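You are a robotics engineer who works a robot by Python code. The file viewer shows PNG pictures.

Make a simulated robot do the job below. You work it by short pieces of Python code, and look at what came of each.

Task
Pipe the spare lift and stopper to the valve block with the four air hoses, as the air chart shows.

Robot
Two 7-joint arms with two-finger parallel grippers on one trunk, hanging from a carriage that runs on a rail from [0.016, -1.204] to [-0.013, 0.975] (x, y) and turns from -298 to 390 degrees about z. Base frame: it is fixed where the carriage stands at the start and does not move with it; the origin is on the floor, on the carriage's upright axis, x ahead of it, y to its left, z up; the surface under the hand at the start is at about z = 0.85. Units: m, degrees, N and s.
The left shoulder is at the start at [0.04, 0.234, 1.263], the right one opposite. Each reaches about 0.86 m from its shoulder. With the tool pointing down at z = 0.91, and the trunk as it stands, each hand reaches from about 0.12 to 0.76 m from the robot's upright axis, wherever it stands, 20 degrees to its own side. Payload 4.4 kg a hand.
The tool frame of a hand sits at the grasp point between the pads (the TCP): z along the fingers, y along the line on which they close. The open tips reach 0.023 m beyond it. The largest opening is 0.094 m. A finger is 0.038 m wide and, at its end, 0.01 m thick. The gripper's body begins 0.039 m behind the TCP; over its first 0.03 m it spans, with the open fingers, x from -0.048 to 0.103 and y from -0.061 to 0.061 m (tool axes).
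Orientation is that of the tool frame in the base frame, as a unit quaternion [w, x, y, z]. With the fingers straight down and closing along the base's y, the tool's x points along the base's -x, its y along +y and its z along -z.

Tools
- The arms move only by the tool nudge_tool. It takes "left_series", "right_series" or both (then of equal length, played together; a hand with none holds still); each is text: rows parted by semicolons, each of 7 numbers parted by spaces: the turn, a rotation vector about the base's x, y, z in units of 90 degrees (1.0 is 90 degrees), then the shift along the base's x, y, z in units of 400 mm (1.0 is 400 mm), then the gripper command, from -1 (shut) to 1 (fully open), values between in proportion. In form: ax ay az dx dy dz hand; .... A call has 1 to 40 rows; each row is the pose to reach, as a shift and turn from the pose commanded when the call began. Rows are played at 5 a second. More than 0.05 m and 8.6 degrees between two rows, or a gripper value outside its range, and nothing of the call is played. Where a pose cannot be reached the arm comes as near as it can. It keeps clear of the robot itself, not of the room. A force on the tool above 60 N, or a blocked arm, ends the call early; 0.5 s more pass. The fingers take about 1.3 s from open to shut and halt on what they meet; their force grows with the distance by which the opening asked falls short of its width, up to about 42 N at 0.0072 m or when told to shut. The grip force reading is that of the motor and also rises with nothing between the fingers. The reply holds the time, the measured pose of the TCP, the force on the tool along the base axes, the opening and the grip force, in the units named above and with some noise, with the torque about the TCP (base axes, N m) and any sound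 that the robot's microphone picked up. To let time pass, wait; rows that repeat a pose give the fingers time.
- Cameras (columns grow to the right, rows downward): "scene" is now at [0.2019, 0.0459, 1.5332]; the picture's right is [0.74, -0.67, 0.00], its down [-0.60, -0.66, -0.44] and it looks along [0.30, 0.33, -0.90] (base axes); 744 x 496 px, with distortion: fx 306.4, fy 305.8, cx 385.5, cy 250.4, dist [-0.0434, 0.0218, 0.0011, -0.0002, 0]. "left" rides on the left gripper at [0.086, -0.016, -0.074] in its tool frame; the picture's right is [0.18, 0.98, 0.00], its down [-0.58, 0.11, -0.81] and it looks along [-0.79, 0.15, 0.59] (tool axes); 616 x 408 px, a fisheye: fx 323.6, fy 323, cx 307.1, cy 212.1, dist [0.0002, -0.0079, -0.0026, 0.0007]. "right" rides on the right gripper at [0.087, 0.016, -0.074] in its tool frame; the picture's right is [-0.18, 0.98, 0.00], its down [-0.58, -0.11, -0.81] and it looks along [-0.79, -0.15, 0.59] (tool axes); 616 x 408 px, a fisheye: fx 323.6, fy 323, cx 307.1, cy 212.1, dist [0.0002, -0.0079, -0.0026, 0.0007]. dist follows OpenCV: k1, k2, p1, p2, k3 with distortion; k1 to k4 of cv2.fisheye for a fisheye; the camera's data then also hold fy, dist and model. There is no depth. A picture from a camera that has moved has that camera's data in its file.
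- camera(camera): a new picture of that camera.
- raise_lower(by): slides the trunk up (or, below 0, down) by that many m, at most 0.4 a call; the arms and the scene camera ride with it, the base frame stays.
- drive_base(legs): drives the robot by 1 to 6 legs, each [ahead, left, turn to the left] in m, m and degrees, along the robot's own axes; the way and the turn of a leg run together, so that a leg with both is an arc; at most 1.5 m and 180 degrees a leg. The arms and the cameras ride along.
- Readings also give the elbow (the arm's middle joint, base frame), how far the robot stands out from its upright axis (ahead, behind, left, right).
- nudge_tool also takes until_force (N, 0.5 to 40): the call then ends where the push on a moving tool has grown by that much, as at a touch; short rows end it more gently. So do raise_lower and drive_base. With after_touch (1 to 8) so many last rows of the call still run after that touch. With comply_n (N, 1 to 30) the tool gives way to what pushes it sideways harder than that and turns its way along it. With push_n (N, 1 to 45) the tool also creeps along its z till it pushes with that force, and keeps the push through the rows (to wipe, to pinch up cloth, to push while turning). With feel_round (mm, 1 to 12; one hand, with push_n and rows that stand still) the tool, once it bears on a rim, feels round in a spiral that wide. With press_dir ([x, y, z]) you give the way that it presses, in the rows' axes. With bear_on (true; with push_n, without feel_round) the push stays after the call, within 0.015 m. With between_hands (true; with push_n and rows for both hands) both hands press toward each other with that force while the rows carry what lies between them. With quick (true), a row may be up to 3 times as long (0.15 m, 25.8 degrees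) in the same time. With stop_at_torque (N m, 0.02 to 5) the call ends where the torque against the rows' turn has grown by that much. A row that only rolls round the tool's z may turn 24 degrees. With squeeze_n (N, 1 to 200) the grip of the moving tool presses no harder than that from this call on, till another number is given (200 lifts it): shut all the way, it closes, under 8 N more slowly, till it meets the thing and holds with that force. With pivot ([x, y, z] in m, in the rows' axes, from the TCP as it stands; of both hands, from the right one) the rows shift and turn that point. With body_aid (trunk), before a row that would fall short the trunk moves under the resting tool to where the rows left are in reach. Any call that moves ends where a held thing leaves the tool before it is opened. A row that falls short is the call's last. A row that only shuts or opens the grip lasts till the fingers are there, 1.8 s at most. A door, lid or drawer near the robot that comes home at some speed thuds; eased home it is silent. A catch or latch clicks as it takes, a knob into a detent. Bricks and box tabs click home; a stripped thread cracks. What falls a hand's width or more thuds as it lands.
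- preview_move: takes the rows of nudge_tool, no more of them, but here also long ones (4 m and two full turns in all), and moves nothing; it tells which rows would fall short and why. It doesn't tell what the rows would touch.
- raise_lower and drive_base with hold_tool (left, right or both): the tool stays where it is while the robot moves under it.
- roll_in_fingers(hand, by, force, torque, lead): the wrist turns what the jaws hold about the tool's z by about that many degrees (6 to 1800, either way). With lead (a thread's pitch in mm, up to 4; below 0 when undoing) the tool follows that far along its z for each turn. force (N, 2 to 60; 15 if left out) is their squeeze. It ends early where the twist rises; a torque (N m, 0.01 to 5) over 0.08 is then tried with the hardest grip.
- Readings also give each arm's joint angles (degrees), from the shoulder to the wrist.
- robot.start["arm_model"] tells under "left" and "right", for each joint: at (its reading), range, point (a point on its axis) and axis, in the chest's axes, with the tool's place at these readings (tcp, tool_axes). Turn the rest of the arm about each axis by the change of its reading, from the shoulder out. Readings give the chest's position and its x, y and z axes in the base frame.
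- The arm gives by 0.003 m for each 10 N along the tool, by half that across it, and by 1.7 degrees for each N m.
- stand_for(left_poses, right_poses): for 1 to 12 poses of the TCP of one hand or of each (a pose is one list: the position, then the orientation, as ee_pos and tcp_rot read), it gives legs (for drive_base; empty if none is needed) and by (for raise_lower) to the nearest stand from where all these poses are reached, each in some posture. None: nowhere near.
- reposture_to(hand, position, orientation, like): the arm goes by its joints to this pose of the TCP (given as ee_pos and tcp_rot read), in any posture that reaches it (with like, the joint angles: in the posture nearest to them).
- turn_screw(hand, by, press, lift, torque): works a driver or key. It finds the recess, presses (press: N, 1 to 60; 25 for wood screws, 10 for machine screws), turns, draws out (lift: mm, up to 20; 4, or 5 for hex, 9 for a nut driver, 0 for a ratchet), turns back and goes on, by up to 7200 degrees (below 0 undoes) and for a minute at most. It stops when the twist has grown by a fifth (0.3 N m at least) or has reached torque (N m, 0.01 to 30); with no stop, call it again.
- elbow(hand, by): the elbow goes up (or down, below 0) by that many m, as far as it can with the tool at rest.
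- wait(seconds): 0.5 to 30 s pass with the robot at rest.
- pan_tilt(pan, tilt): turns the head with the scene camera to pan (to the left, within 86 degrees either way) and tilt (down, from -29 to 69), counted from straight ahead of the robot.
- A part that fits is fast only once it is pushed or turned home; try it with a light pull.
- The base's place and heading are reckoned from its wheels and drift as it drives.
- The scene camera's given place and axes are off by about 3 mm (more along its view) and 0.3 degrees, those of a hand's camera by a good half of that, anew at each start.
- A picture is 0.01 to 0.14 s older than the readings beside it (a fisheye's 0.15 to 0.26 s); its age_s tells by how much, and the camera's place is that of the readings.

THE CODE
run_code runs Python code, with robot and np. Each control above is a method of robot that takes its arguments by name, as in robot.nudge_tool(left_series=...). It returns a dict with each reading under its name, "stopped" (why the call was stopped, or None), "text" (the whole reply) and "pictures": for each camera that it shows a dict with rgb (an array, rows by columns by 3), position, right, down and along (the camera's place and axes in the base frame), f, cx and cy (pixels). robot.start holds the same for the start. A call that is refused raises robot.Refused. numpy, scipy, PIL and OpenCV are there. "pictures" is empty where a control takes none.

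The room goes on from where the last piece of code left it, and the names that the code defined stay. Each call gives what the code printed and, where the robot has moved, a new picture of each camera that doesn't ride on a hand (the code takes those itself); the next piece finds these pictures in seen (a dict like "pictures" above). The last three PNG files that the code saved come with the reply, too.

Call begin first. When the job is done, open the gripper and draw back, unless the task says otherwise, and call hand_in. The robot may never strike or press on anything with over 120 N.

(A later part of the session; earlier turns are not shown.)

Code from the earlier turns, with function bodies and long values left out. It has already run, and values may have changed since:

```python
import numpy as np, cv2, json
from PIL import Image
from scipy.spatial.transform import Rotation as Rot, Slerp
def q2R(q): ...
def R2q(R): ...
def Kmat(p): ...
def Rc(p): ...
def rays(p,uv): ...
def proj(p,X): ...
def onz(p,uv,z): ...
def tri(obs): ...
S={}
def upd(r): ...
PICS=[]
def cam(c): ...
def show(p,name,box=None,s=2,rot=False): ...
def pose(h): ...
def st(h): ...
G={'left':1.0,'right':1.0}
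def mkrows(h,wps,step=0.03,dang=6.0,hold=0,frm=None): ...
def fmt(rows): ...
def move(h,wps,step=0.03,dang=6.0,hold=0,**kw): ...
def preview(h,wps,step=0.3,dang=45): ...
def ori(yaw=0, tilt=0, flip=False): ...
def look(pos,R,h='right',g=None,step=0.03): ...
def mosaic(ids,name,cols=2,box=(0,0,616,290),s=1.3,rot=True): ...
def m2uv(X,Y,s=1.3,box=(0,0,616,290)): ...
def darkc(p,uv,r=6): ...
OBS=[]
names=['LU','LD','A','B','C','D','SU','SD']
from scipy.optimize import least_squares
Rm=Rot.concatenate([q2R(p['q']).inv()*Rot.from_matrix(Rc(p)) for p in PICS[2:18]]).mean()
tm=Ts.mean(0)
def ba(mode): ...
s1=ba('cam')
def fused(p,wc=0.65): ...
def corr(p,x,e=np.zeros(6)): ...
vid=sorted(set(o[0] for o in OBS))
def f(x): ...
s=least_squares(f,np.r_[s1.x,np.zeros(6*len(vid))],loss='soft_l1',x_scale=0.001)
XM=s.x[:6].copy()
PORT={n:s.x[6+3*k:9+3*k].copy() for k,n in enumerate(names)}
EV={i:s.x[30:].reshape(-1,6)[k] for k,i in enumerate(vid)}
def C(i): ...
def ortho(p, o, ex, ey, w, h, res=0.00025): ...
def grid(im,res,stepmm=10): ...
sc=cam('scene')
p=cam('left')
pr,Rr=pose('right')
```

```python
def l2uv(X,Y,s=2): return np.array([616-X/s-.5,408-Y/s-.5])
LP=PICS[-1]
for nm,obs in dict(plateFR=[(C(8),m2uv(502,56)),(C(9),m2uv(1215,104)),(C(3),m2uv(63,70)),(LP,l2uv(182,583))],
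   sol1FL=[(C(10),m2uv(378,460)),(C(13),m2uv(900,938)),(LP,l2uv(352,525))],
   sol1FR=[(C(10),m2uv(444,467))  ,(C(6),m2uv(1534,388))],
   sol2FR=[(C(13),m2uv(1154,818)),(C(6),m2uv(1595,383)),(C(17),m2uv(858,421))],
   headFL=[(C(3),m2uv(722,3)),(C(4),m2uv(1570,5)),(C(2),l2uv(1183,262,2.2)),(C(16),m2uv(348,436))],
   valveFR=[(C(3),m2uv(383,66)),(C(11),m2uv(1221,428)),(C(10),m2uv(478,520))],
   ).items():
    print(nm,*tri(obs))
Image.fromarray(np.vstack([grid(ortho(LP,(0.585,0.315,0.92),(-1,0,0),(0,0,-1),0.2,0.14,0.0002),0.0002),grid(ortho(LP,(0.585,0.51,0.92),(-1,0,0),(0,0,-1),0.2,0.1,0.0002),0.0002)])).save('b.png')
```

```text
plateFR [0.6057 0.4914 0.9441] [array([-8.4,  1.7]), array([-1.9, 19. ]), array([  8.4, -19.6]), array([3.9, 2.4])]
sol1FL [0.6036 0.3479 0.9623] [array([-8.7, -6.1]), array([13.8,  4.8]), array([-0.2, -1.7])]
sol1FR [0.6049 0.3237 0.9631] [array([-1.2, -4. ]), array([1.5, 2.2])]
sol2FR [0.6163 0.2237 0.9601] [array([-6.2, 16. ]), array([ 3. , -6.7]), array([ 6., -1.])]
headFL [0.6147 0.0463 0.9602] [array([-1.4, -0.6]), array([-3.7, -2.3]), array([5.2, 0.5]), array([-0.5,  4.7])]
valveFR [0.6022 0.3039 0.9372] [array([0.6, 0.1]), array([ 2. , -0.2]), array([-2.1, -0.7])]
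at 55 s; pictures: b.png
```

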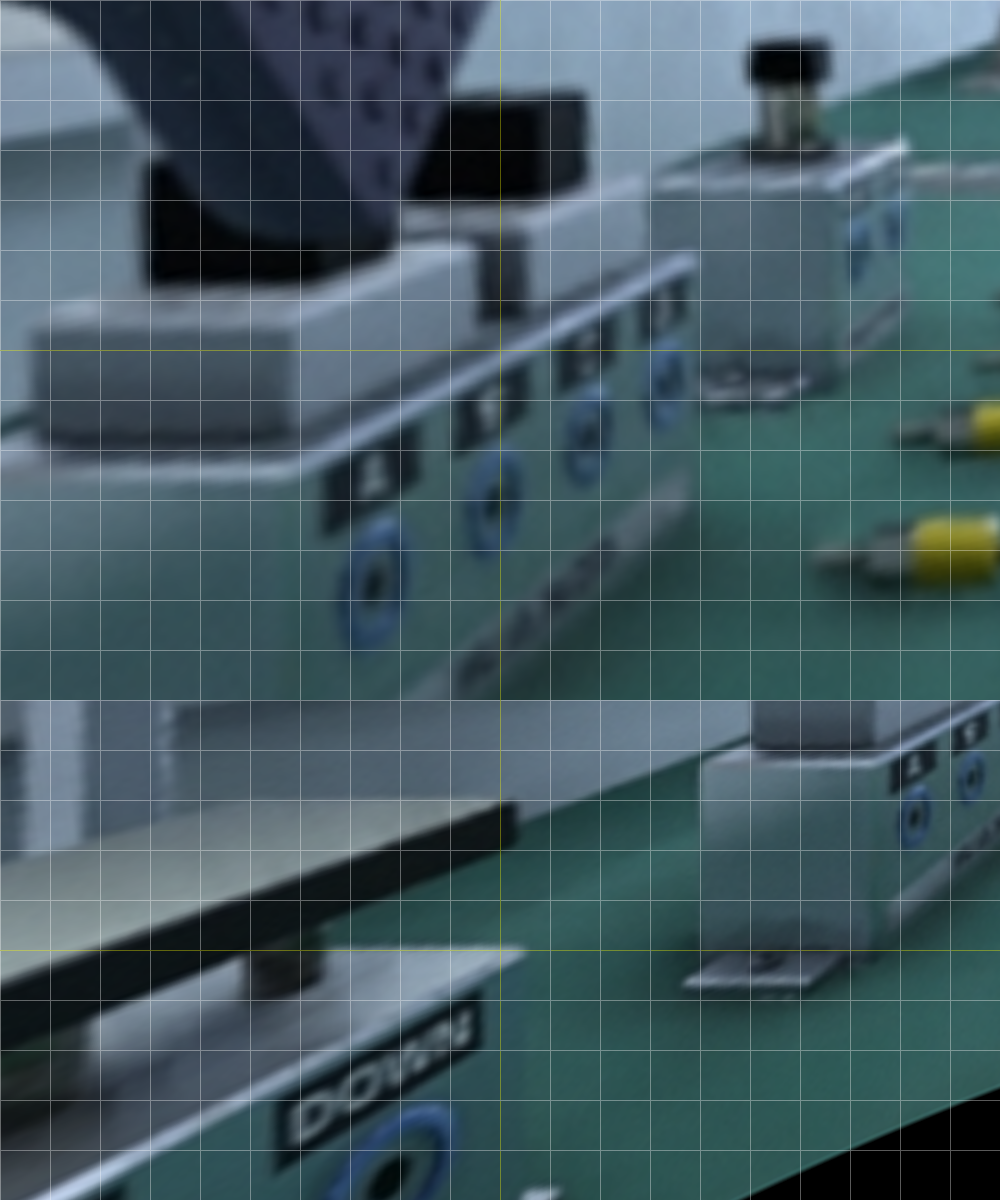

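```python
def gw(w): return float(np.clip(w/0.094*2-1,-1,1))
move('left',[((0.46,0.76,1.03),ori(-80,30))]); st('left')
TILT=5
ZP=0.8582
def hover(xy,yaw,z=0.93,w=0.06):
    a=np.array([np.cos(np.radians(yaw)),np.sin(np.radians(yaw))])
    p=look((xy[0],xy[1],z),ori(yaw,TILT),g=gw(w)); st('right')
    return p
def topview(p,xy,yaw,name='a.png',z=None,w=0.12,h=0.1,res=0.000125):
    a=np.array([np.cos(np.radians(yaw)),np.sin(np.radians(yaw)),0]); rgt=np.array([a[1],-a[0],0])
    o=np.array([xy[0],xy[1],ZP if z is None else z])
    im=ortho(C(p),o,rgt,-a,w,h,res)
    im=np.clip(255*(im/255.)**0.75,0,255).astype(np.uint8)
    Image.fromarray(grid(im,res)).save(name)
    def back(X,Y): return o+rgt*(X-im.shape[1]/2)*res-a*(Y-im.shape[0]/2)*res
    return back
print(onz(sc,[(377,287),(417,293)],ZP))
p=hover((0.505,0.385),-27); show(p,'b.png',None,2,rot=True)
bk=topview(p,(0.505,0.385),-27)
```

```text
left t 57.0 pos [0.4596 0.7594 1.0297] q [ 0.198  0.622  0.739 -0.166] F [-0.6, 0.0, -0.9] T [0.03, 0.01, 0.02] w 0.0939 gf 0.1 J [34.1, 59.8, -33.1, 111.4, 89.0, -81.3, -43.7] stop None
[[0.5047 0.38   0.8582]
 [0.4653 0.2921 0.8582]]
right t 59.0 pos [0.5045 0.3862 0.9305] q [ 0.043  0.23   0.972 -0.009] F [0.5, -0.5, 0.3] T [0.0, 0.01, -0.05] w 0.0595 gf 0.0 J [61.0, 23.3, -78.3, 95.3, 58.7, -92.3, 95.5] stop None
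at 59 s; pictures: scene, b.png, a.png
```

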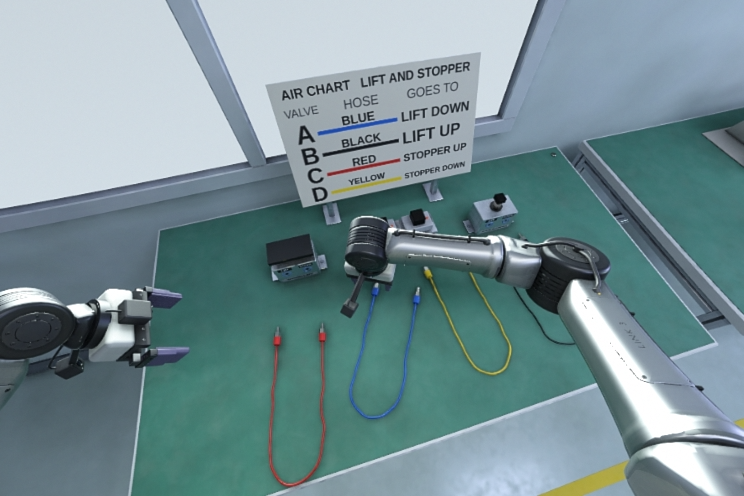

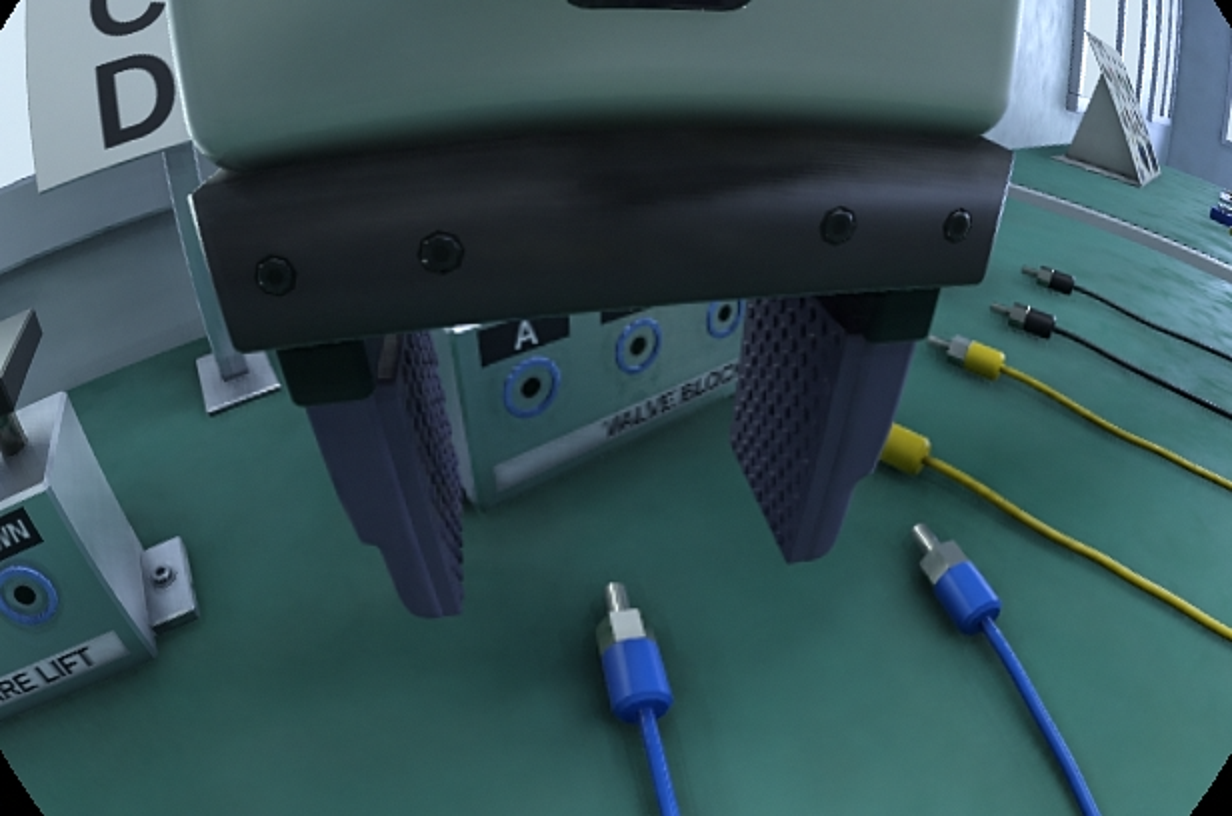

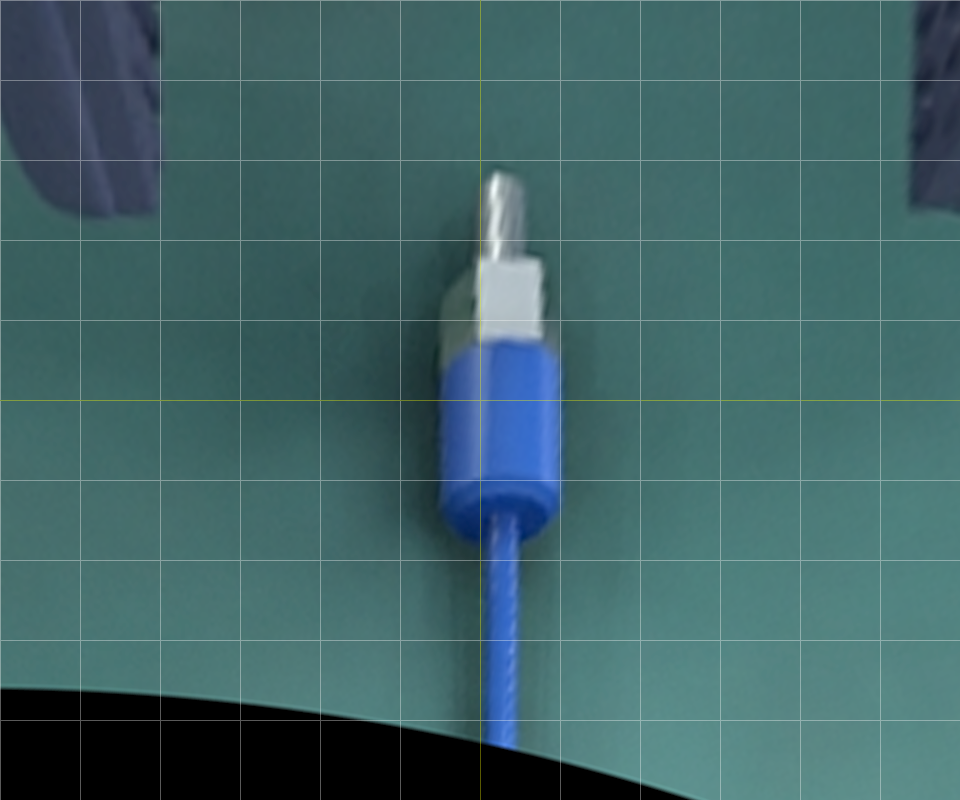

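```python
def axis(yaw): return np.array([np.cos(np.radians(yaw)),np.sin(np.radians(yaw)),0])
def best(h='right'):
    # better estimate of the TCP, from picture pose and reading
    upd(robot.wait(seconds=0.5)); p=cam(h); pos,R=fused(p); Rt=R*Rm.inv()
    return pos-Rt.apply(tm),Rt,p
def rel(d=(0,0,0),rv=(0,0,0),g=None,n=1,hold=0,h='right',**kw):
    if g is not None: G[h]=g
    rows=[list(np.array(rv)/90*i/n)+list(np.array(d)/0.4*i/n)+[G[h]] for i in range(1,n+1)]
    rows+=[rows[-1]]*hold
    r=upd(robot.nudge_tool(**{h+'_series':fmt(rows)},**kw))
    if r['stopped']: print('STOPPED:',r['stopped'])
    return r
def settle(pos,R,tol=0.0004):
    P,Rt,p=best(); d=np.array(pos)-P; rv=np.degrees((R*Rt.inv()).as_rotvec())
    print('err mm',np.round(d*1000,1),'deg',np.round(rv,2))
    if np.linalg.norm(d)>tol or np.linalg.norm(rv)>0.3:
        rel(d,rv,hold=1); P,Rt,p=best()
        print(' -> mm',np.round((np.array(pos)-P)*1000,1),np.round(np.degrees((R*Rt.inv()).as_rotvec()),2))
    return P,Rt,p
rear=bk(501,512); yaw=-27.0; print(rear)
tg=rear-0.0049*axis(yaw); tg[2]=0.885
move('right',[((tg[0],tg[1],0.91),ori(yaw,TILT),gw(0.034)),(tg,None)],step=0.01,hold=1)
P,Rt,p=settle(tg,ori(yaw,TILT))
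r=rel((0,0,-0.014),n=14,until_force=2.5); print(r['text'])
P,Rt,p=best(); print(P); show(p,'a.png',(150,30,450,260),4,rot=True)
```

```text
[0.4913 0.389  0.8582]
err mm [-1.9 -0.4  0.9] deg [-0.11  0.04  0.2 ]
 -> mm [ 0.2  0.4 -0.3] [-0.1  -0.02  0.18]
STOPPED: stopped in row 14 (right hand): the force on the tool changed by as much as was asked; the commanded pose now lies on the row's line, as far along as the tool got
time_s: 65.2
left_ee_pos: [0.4596, 0.7592, 1.0296]
left_tcp_rot: [0.198, 0.622, 0.739, -0.166]
left_wrist_force: [0.0, -0.5, -0.1]
left_ft_torque: [0.0, -0.02, -0.03]
left_gripper_width: 0.0939
left_gripper_force: 0.0
left_joint angles: [34.1, 59.8, -33.1, 111.4, 89.0, -81.3, -43.6]
left_elbow: [0.1709, 1.0032, 1.107]
right_ee_pos: [0.4855, 0.3903, 0.8754]
right_tcp_rot: [0.042, 0.234, 0.971, -0.01]
right_wrist_force: [0.0, 0.4, 1.2]
right_ft_torque: [-0.01, 0.01, 0.0]
right_gripper_width: 0.034
right_gripper_force: 0.1
right_joint angles: [56.7, 22.9, -81.6, 93.9, 54.3, -87.5, 97.1]
right_elbow: [0.3347, 0.1013, 1.0713]
right joints allow a turn about the tool's z of: [120.0, -280.0]
trunk travel left (down, up): [-0.399, 0.371]
robot x, y, heading: [-0.0075, 0.4516, -0.1]
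stands out: [0.538, 0.094, 0.633, 0.421]
chest position: [-0.0076, 0.4526, 1.261]
chest axes: [[1.0, 0.0013, 0.0], [-0.0013, 1.0, 0.0], [0.0, 0.0, 1.0]]
head pan, tilt: [-15.0, 60.0]
stopped in row 14 (right hand): the force on the tool changed by as much as was asked; the commanded pose now lies on the row's line, as far along as the tool got
[0.4851 0.3903 0.8747]
at 66 s; pictures: scene, a.png
```

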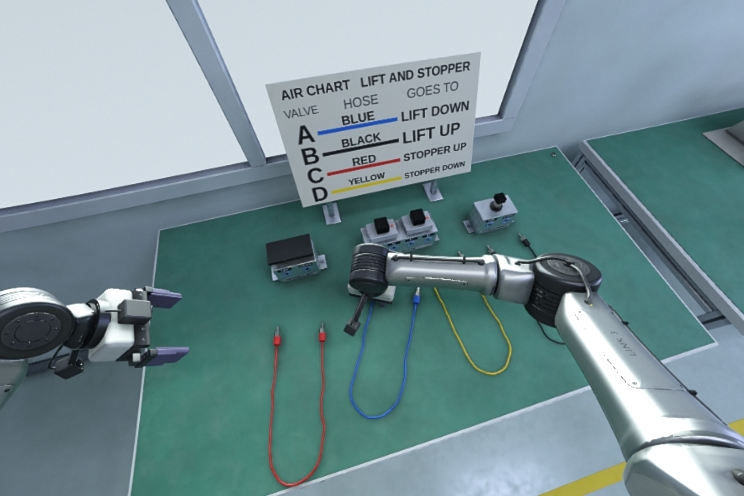

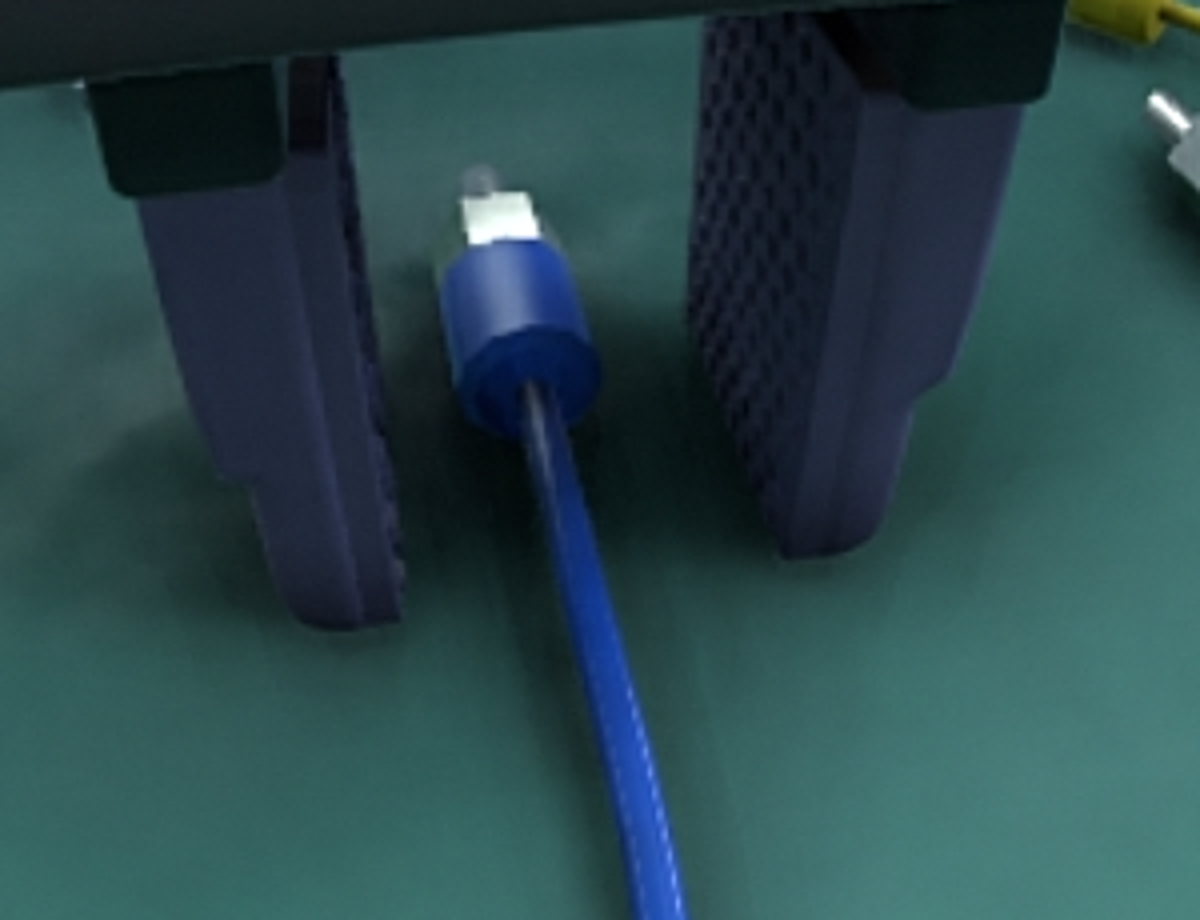

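```python
def c2uv(X,Y,box=(150,30,450,260),s=4): return np.array([box[2]-X/s-.5,box[3]-Y/s-.5])
print(onz(C(p),c2uv(528,380),ZP), onz(C(p),c2uv(528,380),0.8575))
tg[2]=0.8758
rel(tg-P,hold=1); P,Rt,p=best(); print(P-tg); st('right')
r=rel(g=-1,hold=1,squeeze_n=200); st('right')
P,Rt,p=best(); st('right'); Pg,Rg=P,Rt; print(P); show(p,'a.png',(150,30,450,260),4,rot=True)
rel((0,0,0.034),n=4,hold=1); P,Rt,p=best(); st('right'); show(p,'b.png',(150,30,450,260),4,rot=True)
```

```text
[[0.492  0.3901 0.8582]] [[0.4927 0.3896 0.8575]]
[ 0.0009 -0.0009 -0.0014]
right t 66.8 pos [0.4881 0.3907 0.8748] q [ 0.043  0.234  0.971 -0.01 ] F [1.0, -0.1, -0.3] T [-0.01, -0.02, 0.02] w 0.034 gf 0.1 J [56.8, 22.7, -81.5, 93.5, 54.4, -87.4, 96.8] stop None
right t 67.7 pos [0.4881 0.3907 0.8748] q [ 0.043  0.234  0.971 -0.01 ] F [0.2, 0.1, 0.5] T [-0.01, 0.02, -0.05] w 0.0131 gf 41.7 J [56.8, 22.7, -81.5, 93.4, 54.4, -87.4, 96.8] stop None
right t 68.2 pos [0.4881 0.3907 0.8748] q [ 0.043  0.234  0.971 -0.01 ] F [0.1, -0.2, 0.8] T [0.01, 0.01, 0.01] w 0.0131 gf 41.6 J [56.8, 22.7, -81.5, 93.4, 54.4, -87.4, 96.8] stop None
[0.4879 0.3903 0.8744]
right t 69.9 pos [0.4873 0.3898 0.9092] q [ 0.043  0.234  0.971 -0.01 ] F [0.8, -0.1, -0.3] T [-0.02, 0.02, -0.03] w 0.0131 gf 42.2 J [58.8, 23.5, -79.6, 96.9, 56.6, -91.2, 97.9] stop None
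at 70 s; pictures: scene, a.png, b.png
```

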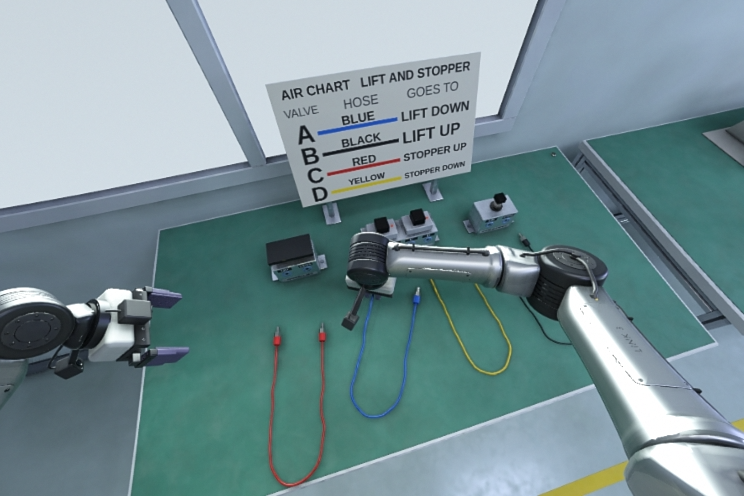

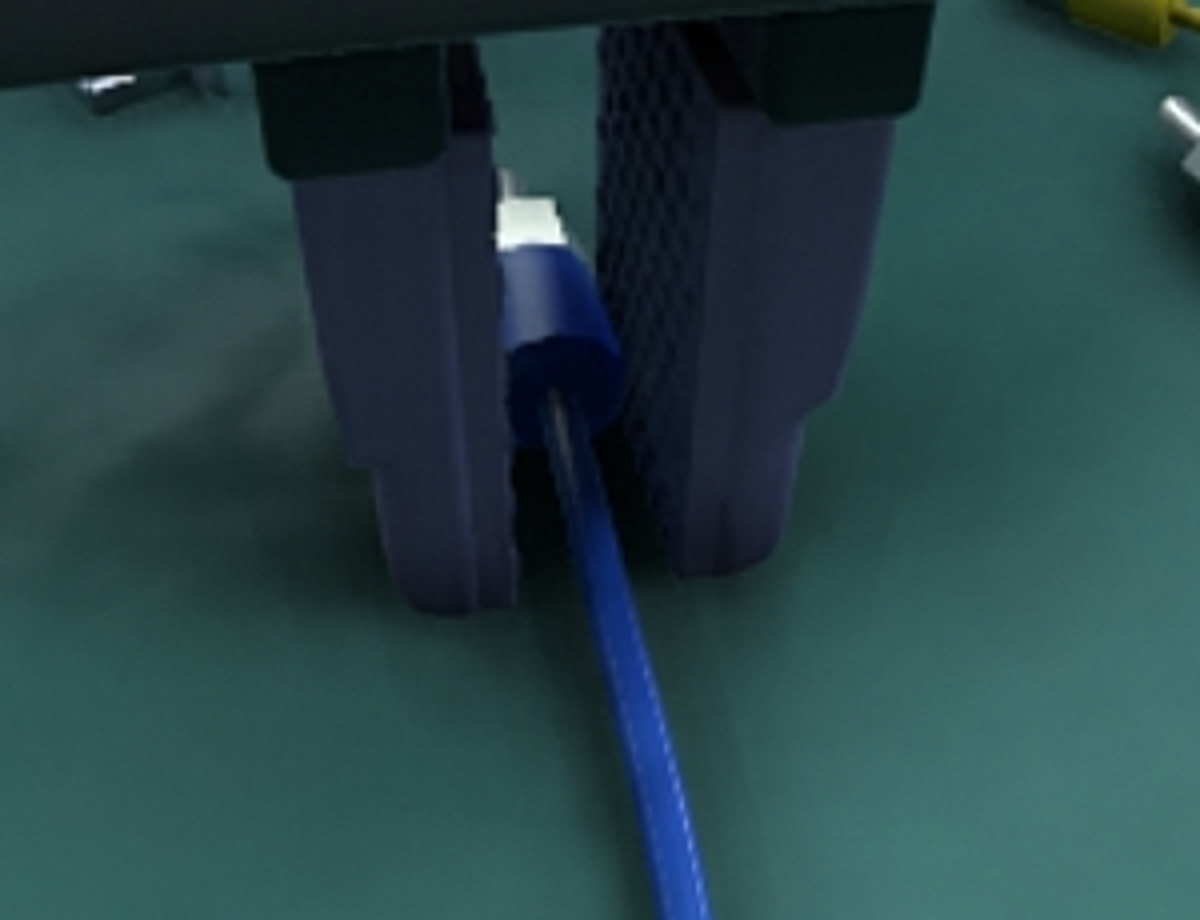

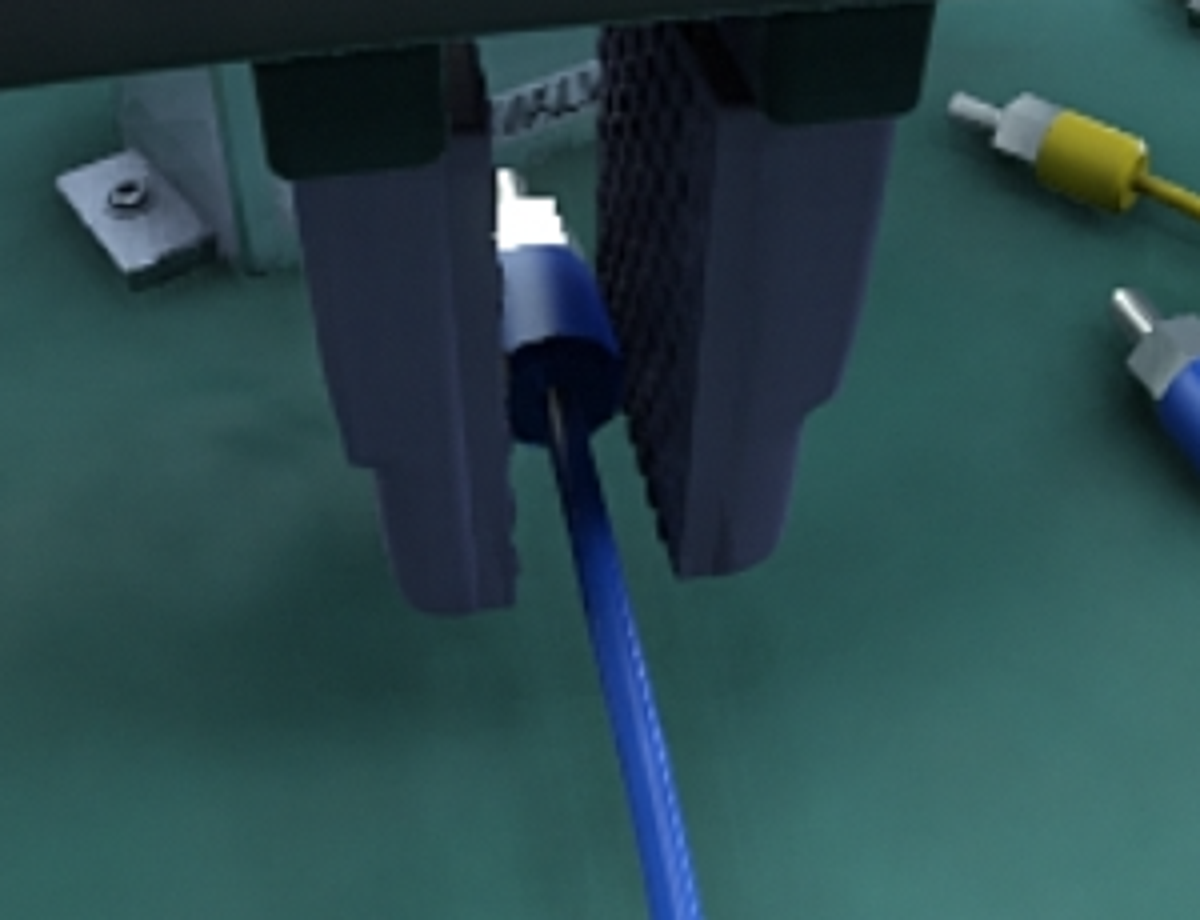

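```python
YAW=0.76
LT=0.041
def plugpts(rear,a):
    a=np.array(a)/np.linalg.norm(a); l=np.cross([0,0,1],a); l/=np.linalg.norm(l); u=np.cross(a,l)
    t=np.linspace(0,2*np.pi,40); circ=lambda s,r: rear+a*s+r*(np.outer(np.cos(t),l)+np.outer(np.sin(t),u))
    return [circ(0,0.0072),circ(0.0175,0.0072),circ(LT,0.0027),np.array([rear,rear+a*LT])]
def overlay(p,curves,box,s,name=None,cols=None):
    im=Image.fromarray(p['rgb']).crop(box); im=np.array(im.resize((im.width*s,im.height*s),Image.BICUBIC))
    im=np.clip(255*(im/255.)**0.7,0,255).astype(np.uint8)
    q=C(p)
    for k,c in enumerate(curves):
        uv=(proj(q,c)-np.array(box[:2])+.5)*s-.5
        cv2.polylines(im,[np.round(uv*16).astype(np.int32)],False,(255,0,0) if cols is None else cols[k],1,cv2.LINE_AA,4)
    im=im[::-1,::-1].copy()
    if name: Image.fromarray(im).save(name)
    return im
def ring(n,r):
    t=np.linspace(0,2*np.pi,40); l=axis(YAW+90)
    return PORT[n]+r*(np.outer(np.cos(t),l)+np.outer(np.sin(t),[0,0,1]))
pg=PICS[-2]
rr=onz(C(pg),c2uv(558,391),0.8577)[0]
OFF=Rg.inv().apply(rr-Pg); AX=Rg.inv().apply(axis(-27)); print(OFF,AX)
OFF[1]=0; AX=ori(0,TILT).inv().apply([1,0,0])
def tcp_for(n,gap,R=None):
    R=ori(YAW,TILT) if R is None else R
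    return PORT[n]-gap*axis(YAW)-R.apply(OFF+AX*LT),R
T,R=tcp_for('LD',0.015); print(T)
move('right',[((0.49,0.45,0.915),ori(-5,TILT)),((T[0]-0.015,T[1],T[2]),R),(T,R)],step=0.015,dang=4,hold=1)
P,Rt,p=settle(T,R); st('right')
overlay(p,plugpts(P+Rt.apply(OFF),Rt.apply(AX))+[ring('LD',0.0035),ring('LD',0.0105)],(230,110,400,260),6,'a.png')
move('left',[((0.54,0.68,0.93),ori(-85,35))],hold=1); upd(robot.wait(seconds=0.5)); st('left')
pl=cam('left'); show(pl,'b.png',None,2,rot=True)
```

```text
[-0.0027  0.0002  0.017 ] [-0.9961  0.0032  0.0877]
[0.5228 0.5291 0.9085]
err mm [-1.  -1.2 -0.1] deg [ 0.02 -0.31  0.35]
 -> mm [ 0.7 -0.  -0.3] [ 0.08  0.2  -0.19]
right t 74.6 pos [0.5215 0.5289 0.9082] q [ 0.045 -0.008  0.999 -0.001] F [0.3, 0.3, -0.2] T [-0.01, 0.01, 0.0] w 0.0131 gf 41.7 J [63.7, 2.6, -83.5, 73.7, 58.5, -85.7, 69.6] stop None
left t 76.9 pos [0.5386 0.6785 0.9303] q [ 0.22   0.647  0.702 -0.2  ] F [-0.9, -0.1, 0.2] T [0.01, -0.01, 0.01] w 0.0939 gf 0.2 J [38.2, 40.1, -41.4, 89.9, 81.0, -77.2, -56.1] stop None
at 77 s; pictures: scene, a.png, b.png
```

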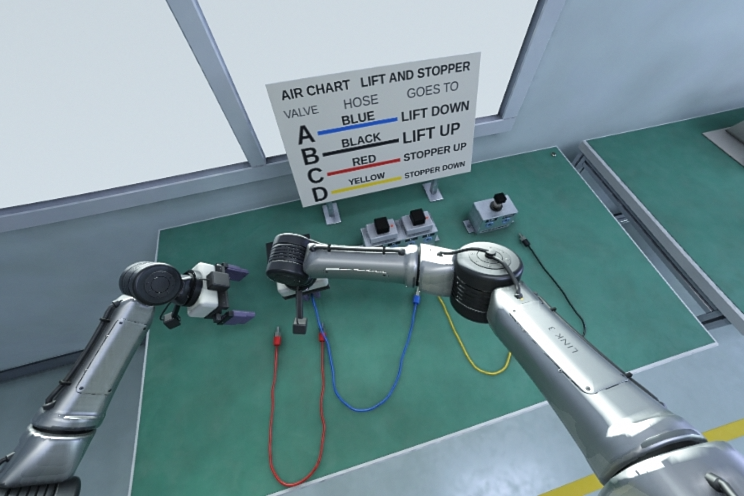

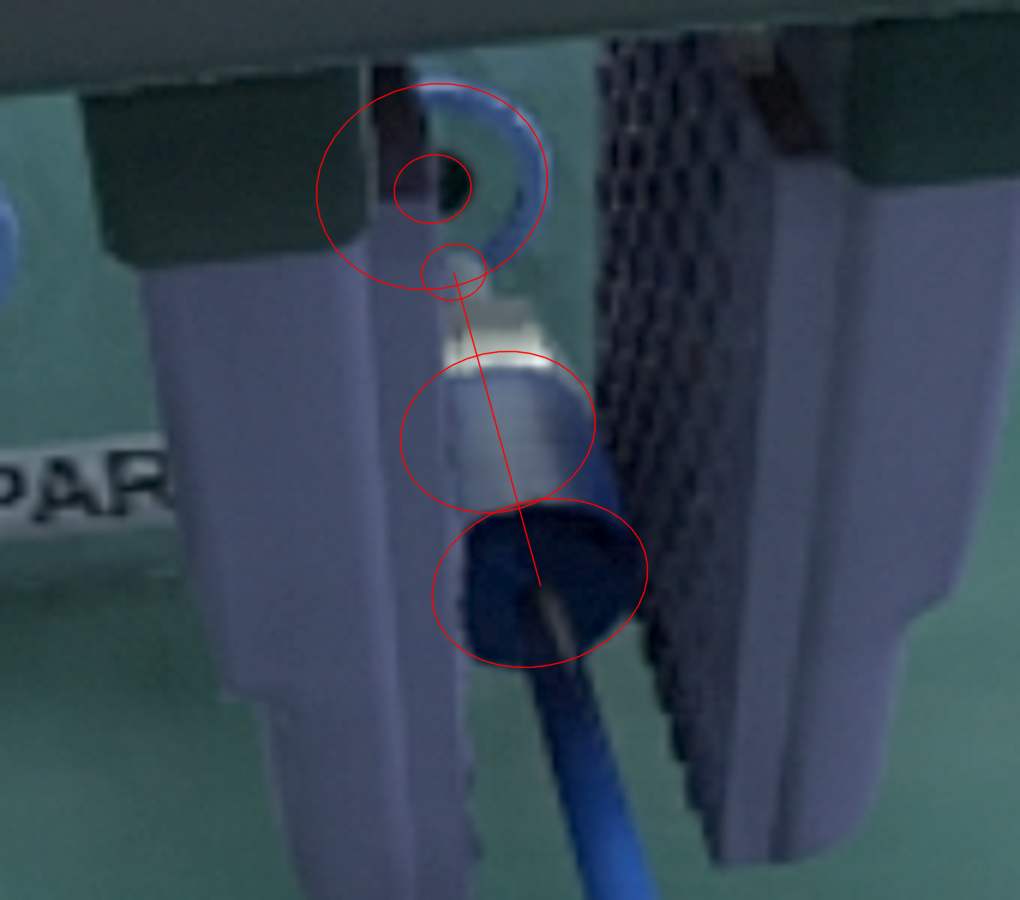

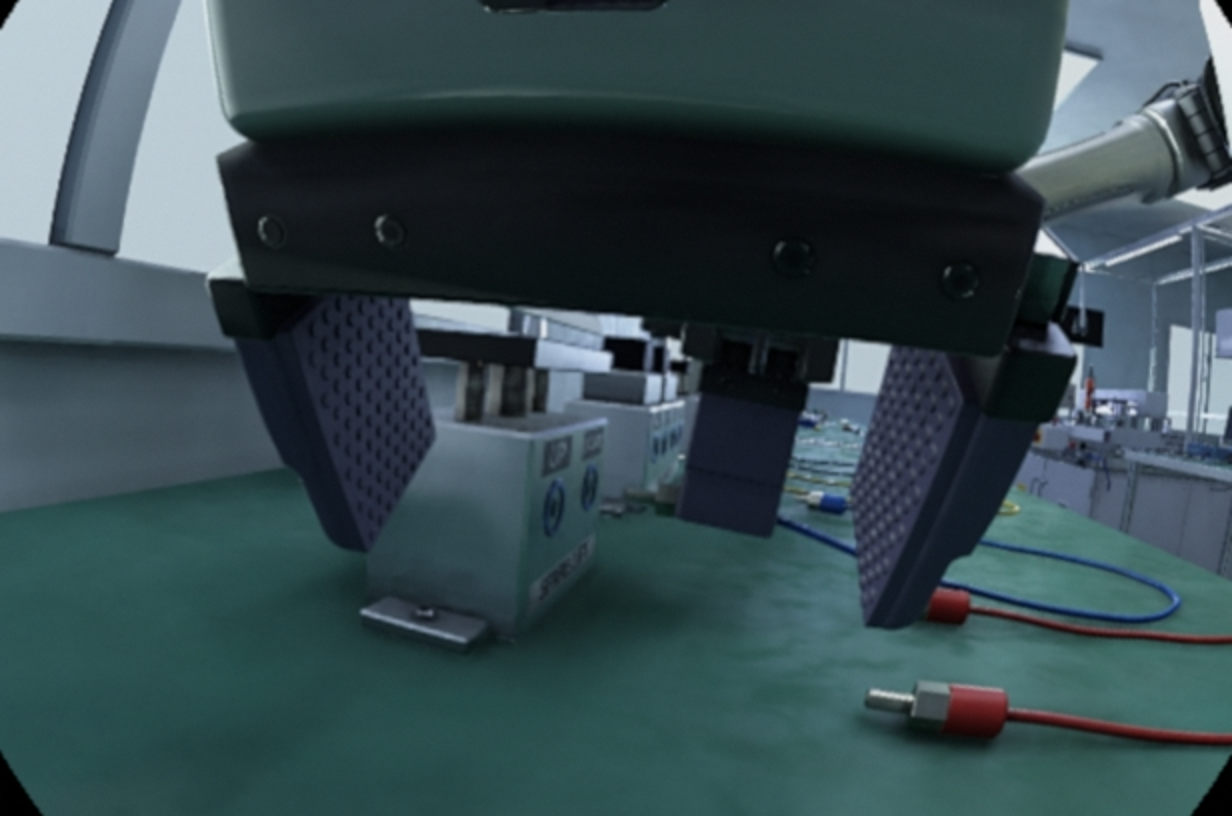

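```python
LT=0.0405
T,R=tcp_for('LD',0.004)
rel(T-P,n=3,hold=1); P,Rt,p=best(); print((T-P)*1000); st('right')
overlay(p,plugpts(P+Rt.apply(OFF),Rt.apply(AX))+[ring('LD',0.0035),ring('LD',0.0105)],(230,110,400,260),6,'a.png')
def side(n,name='b.png',w=0.12,h=0.1):
    pl=cam('left')
    im=ortho(pl,PORT[n]+np.array([-0.015,0,0.02]),-axis(YAW),(0,0,-1),w,h,0.0001)
    im=np.clip(255*(im/255.)**0.7,0,255).astype(np.uint8)
    Image.fromarray(grid(im,0.0001)).save(name)
side('LD')
```

```text
[-1.0253  0.2697  0.273 ]
right t 78.4 pos [0.5346 0.5292 0.9082] q [ 0.045 -0.008  0.999 -0.001] F [0.5, -0.2, 0.1] T [-0.01, 0.03, -0.02] w 0.0131 gf 42.0 J [64.1, 1.8, -83.1, 70.7, 58.8, -85.0, 67.5] stop None
at 78 s; pictures: scene, a.png, b.png
```

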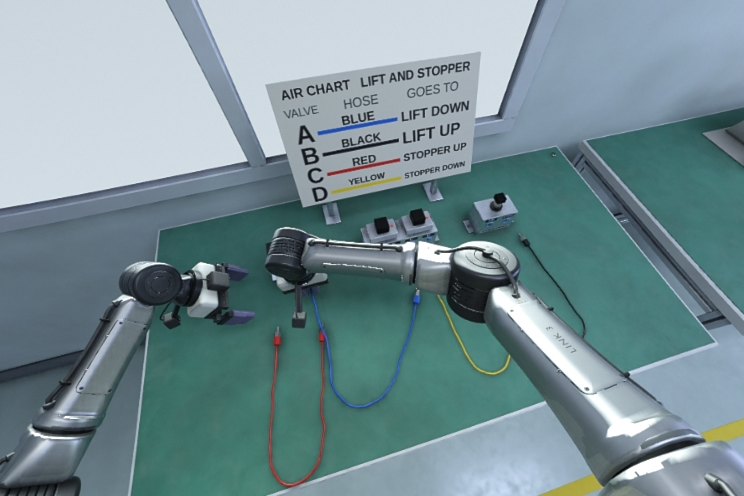

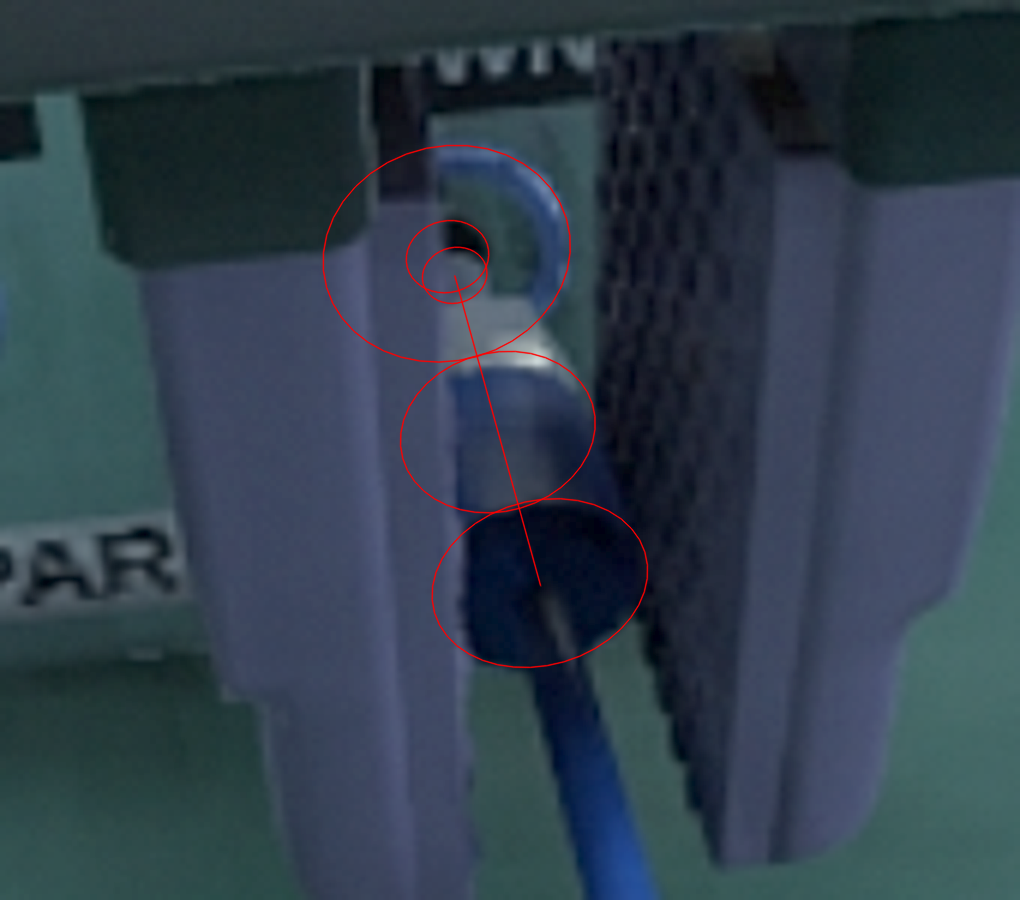

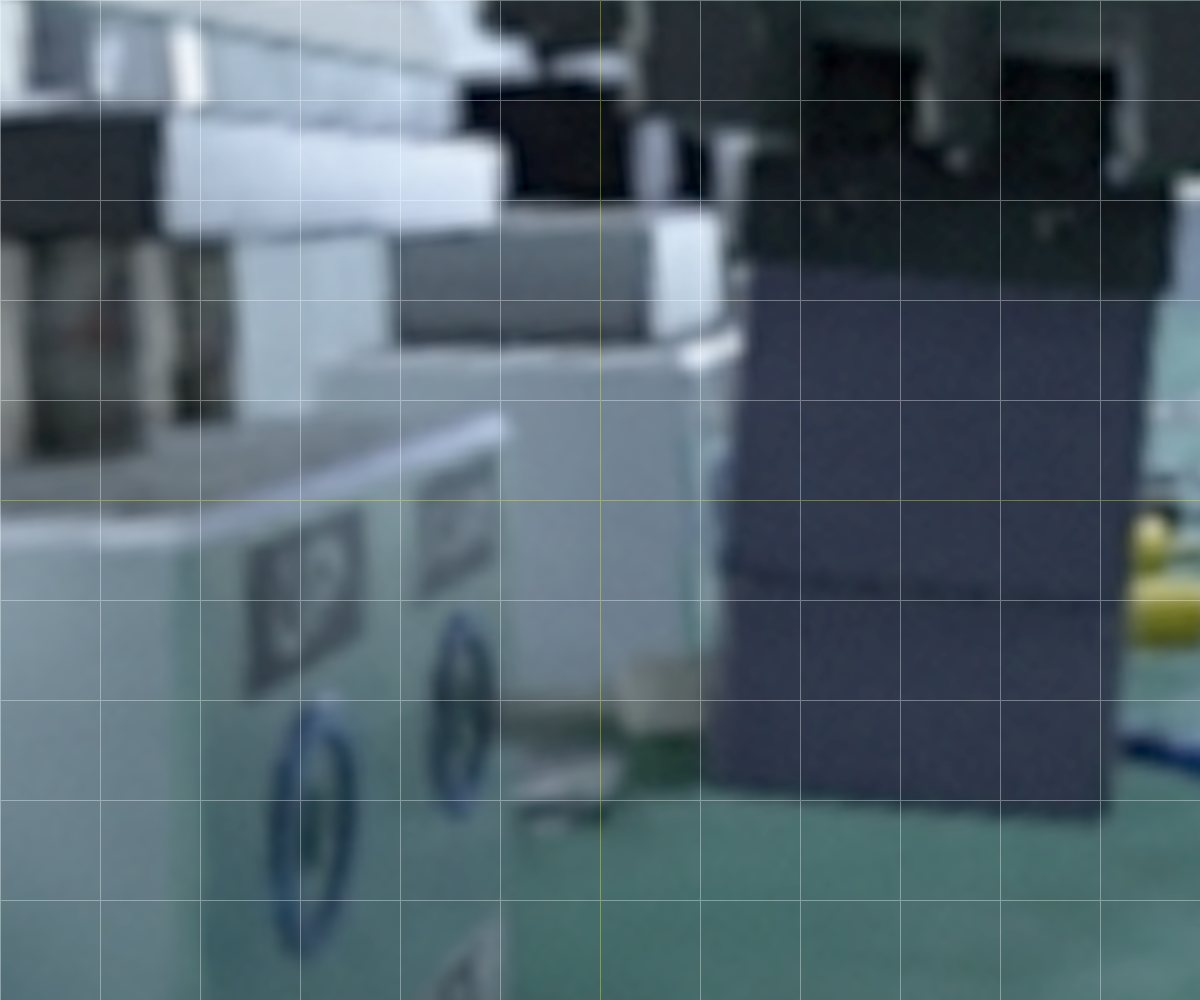

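```python
def depth(n,P,Rt):
    d=P+Rt.apply(OFF+AX*LT)-PORT[n]
    return np.round(np.array([d@axis(YAW),d@axis(YAW+90),d[2]])*1000,1)
def extra(r):
    return [l for l in r['text'].split('\n') if not l.startswith(('left','right_','time_s','trunk t','robot x','stands out','chest','head pan','right joints'))]
rel((0,0.0002,0.0005),hold=1)
r=rel(axis(YAW)*0.018,n=24,until_force=8); print(extra(r)); st('right')
P,Rt,p=best(); print(depth('LD',P,Rt),S['right_mean force'])
overlay(p,plugpts(P+Rt.apply(OFF),Rt.apply(AX))+[ring('LD',0.0035),ring('LD',0.0105)],(230,110,400,260),6,'a.png')
side('LD')
```

```text
STOPPED: stopped in row 24 (right hand): the force on the tool changed by as much as was asked; the commanded pose now lies on the row's line, as far along as the tool got
["stopped in row 24 (right hand): the force on the tool changed by as much as was asked; the commanded pose now lies on the row's line, as far along as the tool got"]
right t 84.2 pos [0.5468 0.5293 0.9088] q [ 0.044 -0.007  0.999 -0.002] F [-2.3, -2.2, 0.2] T [0.0, 0.03, -0.06] w 0.0131 gf 42.0 J [64.6, 0.6, -82.5, 67.1, 59.1, -84.4, 65.2] stop stopped in row 24 (right hand): the force on the tool changed by as much as was asked; the commanded pose now lies on the row's line, as far along as the tool got
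[ 8.2 -0.6  0.4] [-2.57, -2.12, 0.19]
at 85 s; pictures: scene, a.png, b.png
```

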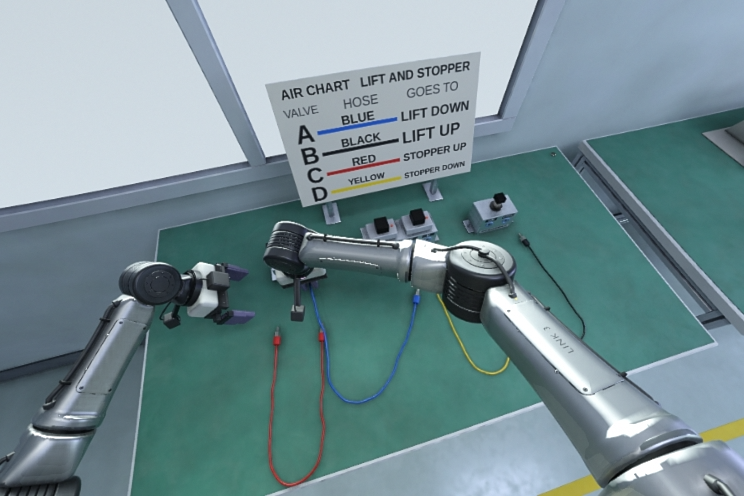

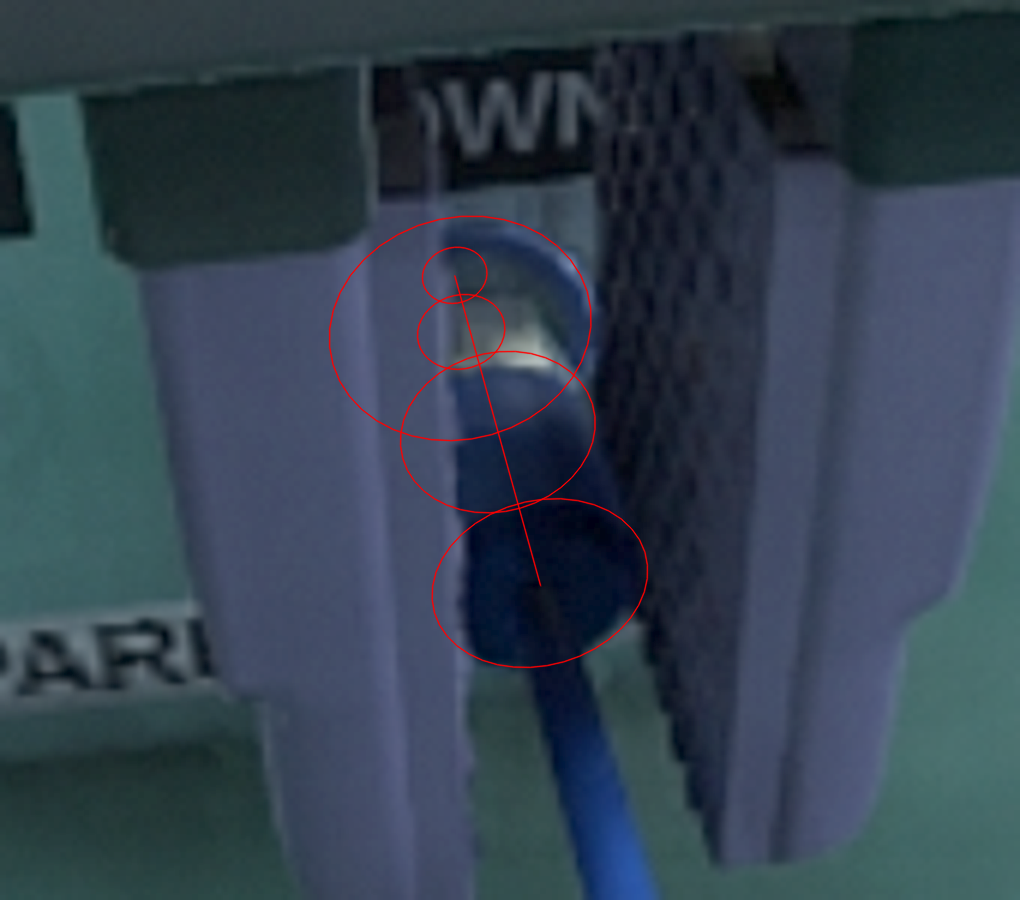

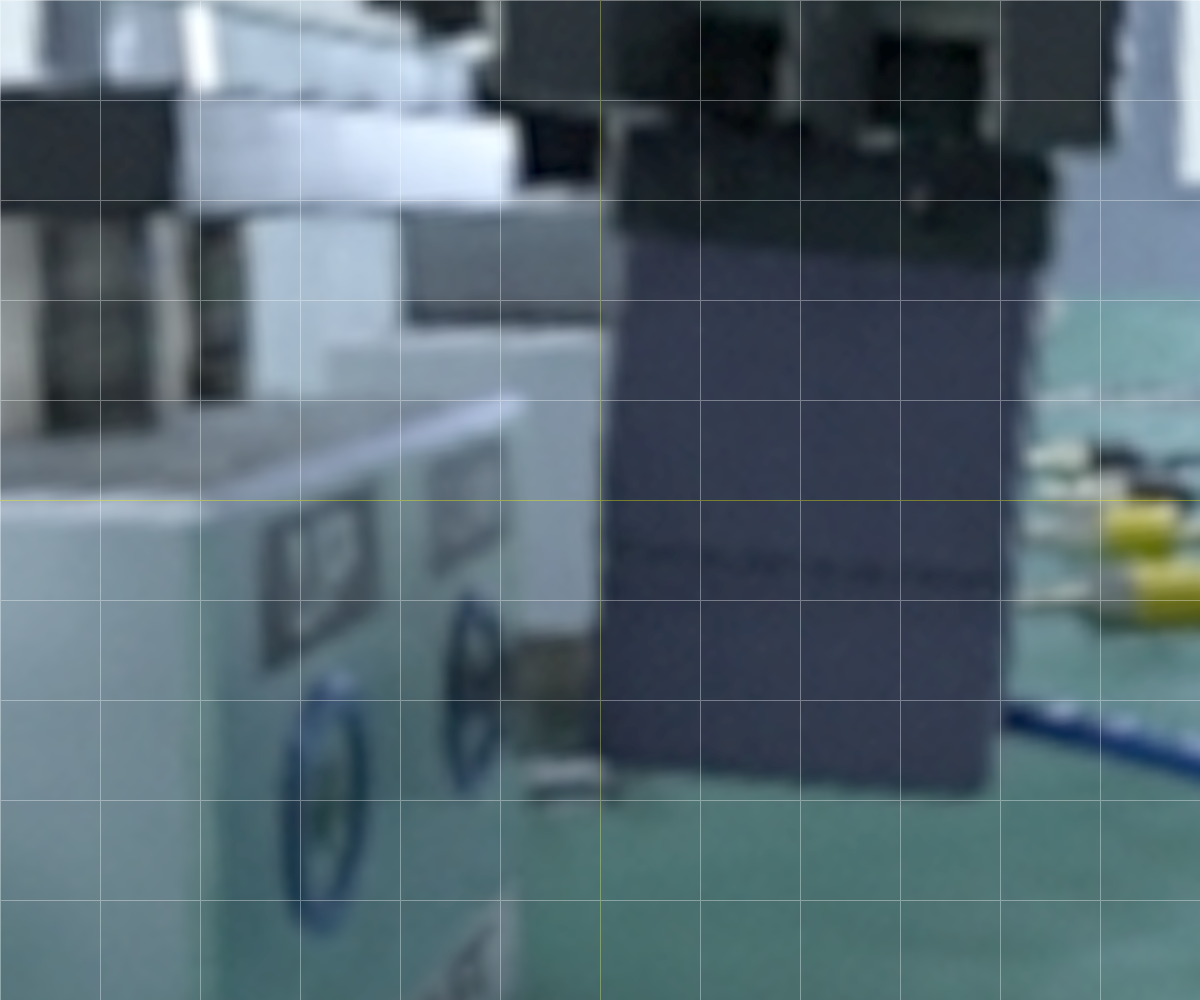

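```python
rel((0,-0.0004,0),hold=1)
r=rel(axis(YAW)*0.012,n=24,until_force=22); print(extra(r)); st('right')
P,Rt,p=best(); print(depth('LD',P,Rt),S['right_mean force'])
overlay(p,plugpts(P+Rt.apply(OFF),Rt.apply(AX))+[ring('LD',0.0035),ring('LD',0.0105)],(230,110,400,260),6,'a.png')
side('LD')
```

```text
['heard: snap']
right t 90.1 pos [0.5526 0.5285 0.9091] q [ 0.041 -0.008  0.999 -0.002] F [-15.7, -3.2, 5.7] T [-0.04, 0.09, -0.14] w 0.0131 gf 41.7 J [64.9, -0.2, -82.0, 64.8, 59.6, -84.2, 63.5] stop None
[14.4 -0.7  0.1] [-16.66, -3.41, 4.82]
at 91 s; pictures: scene, a.png, b.png
```

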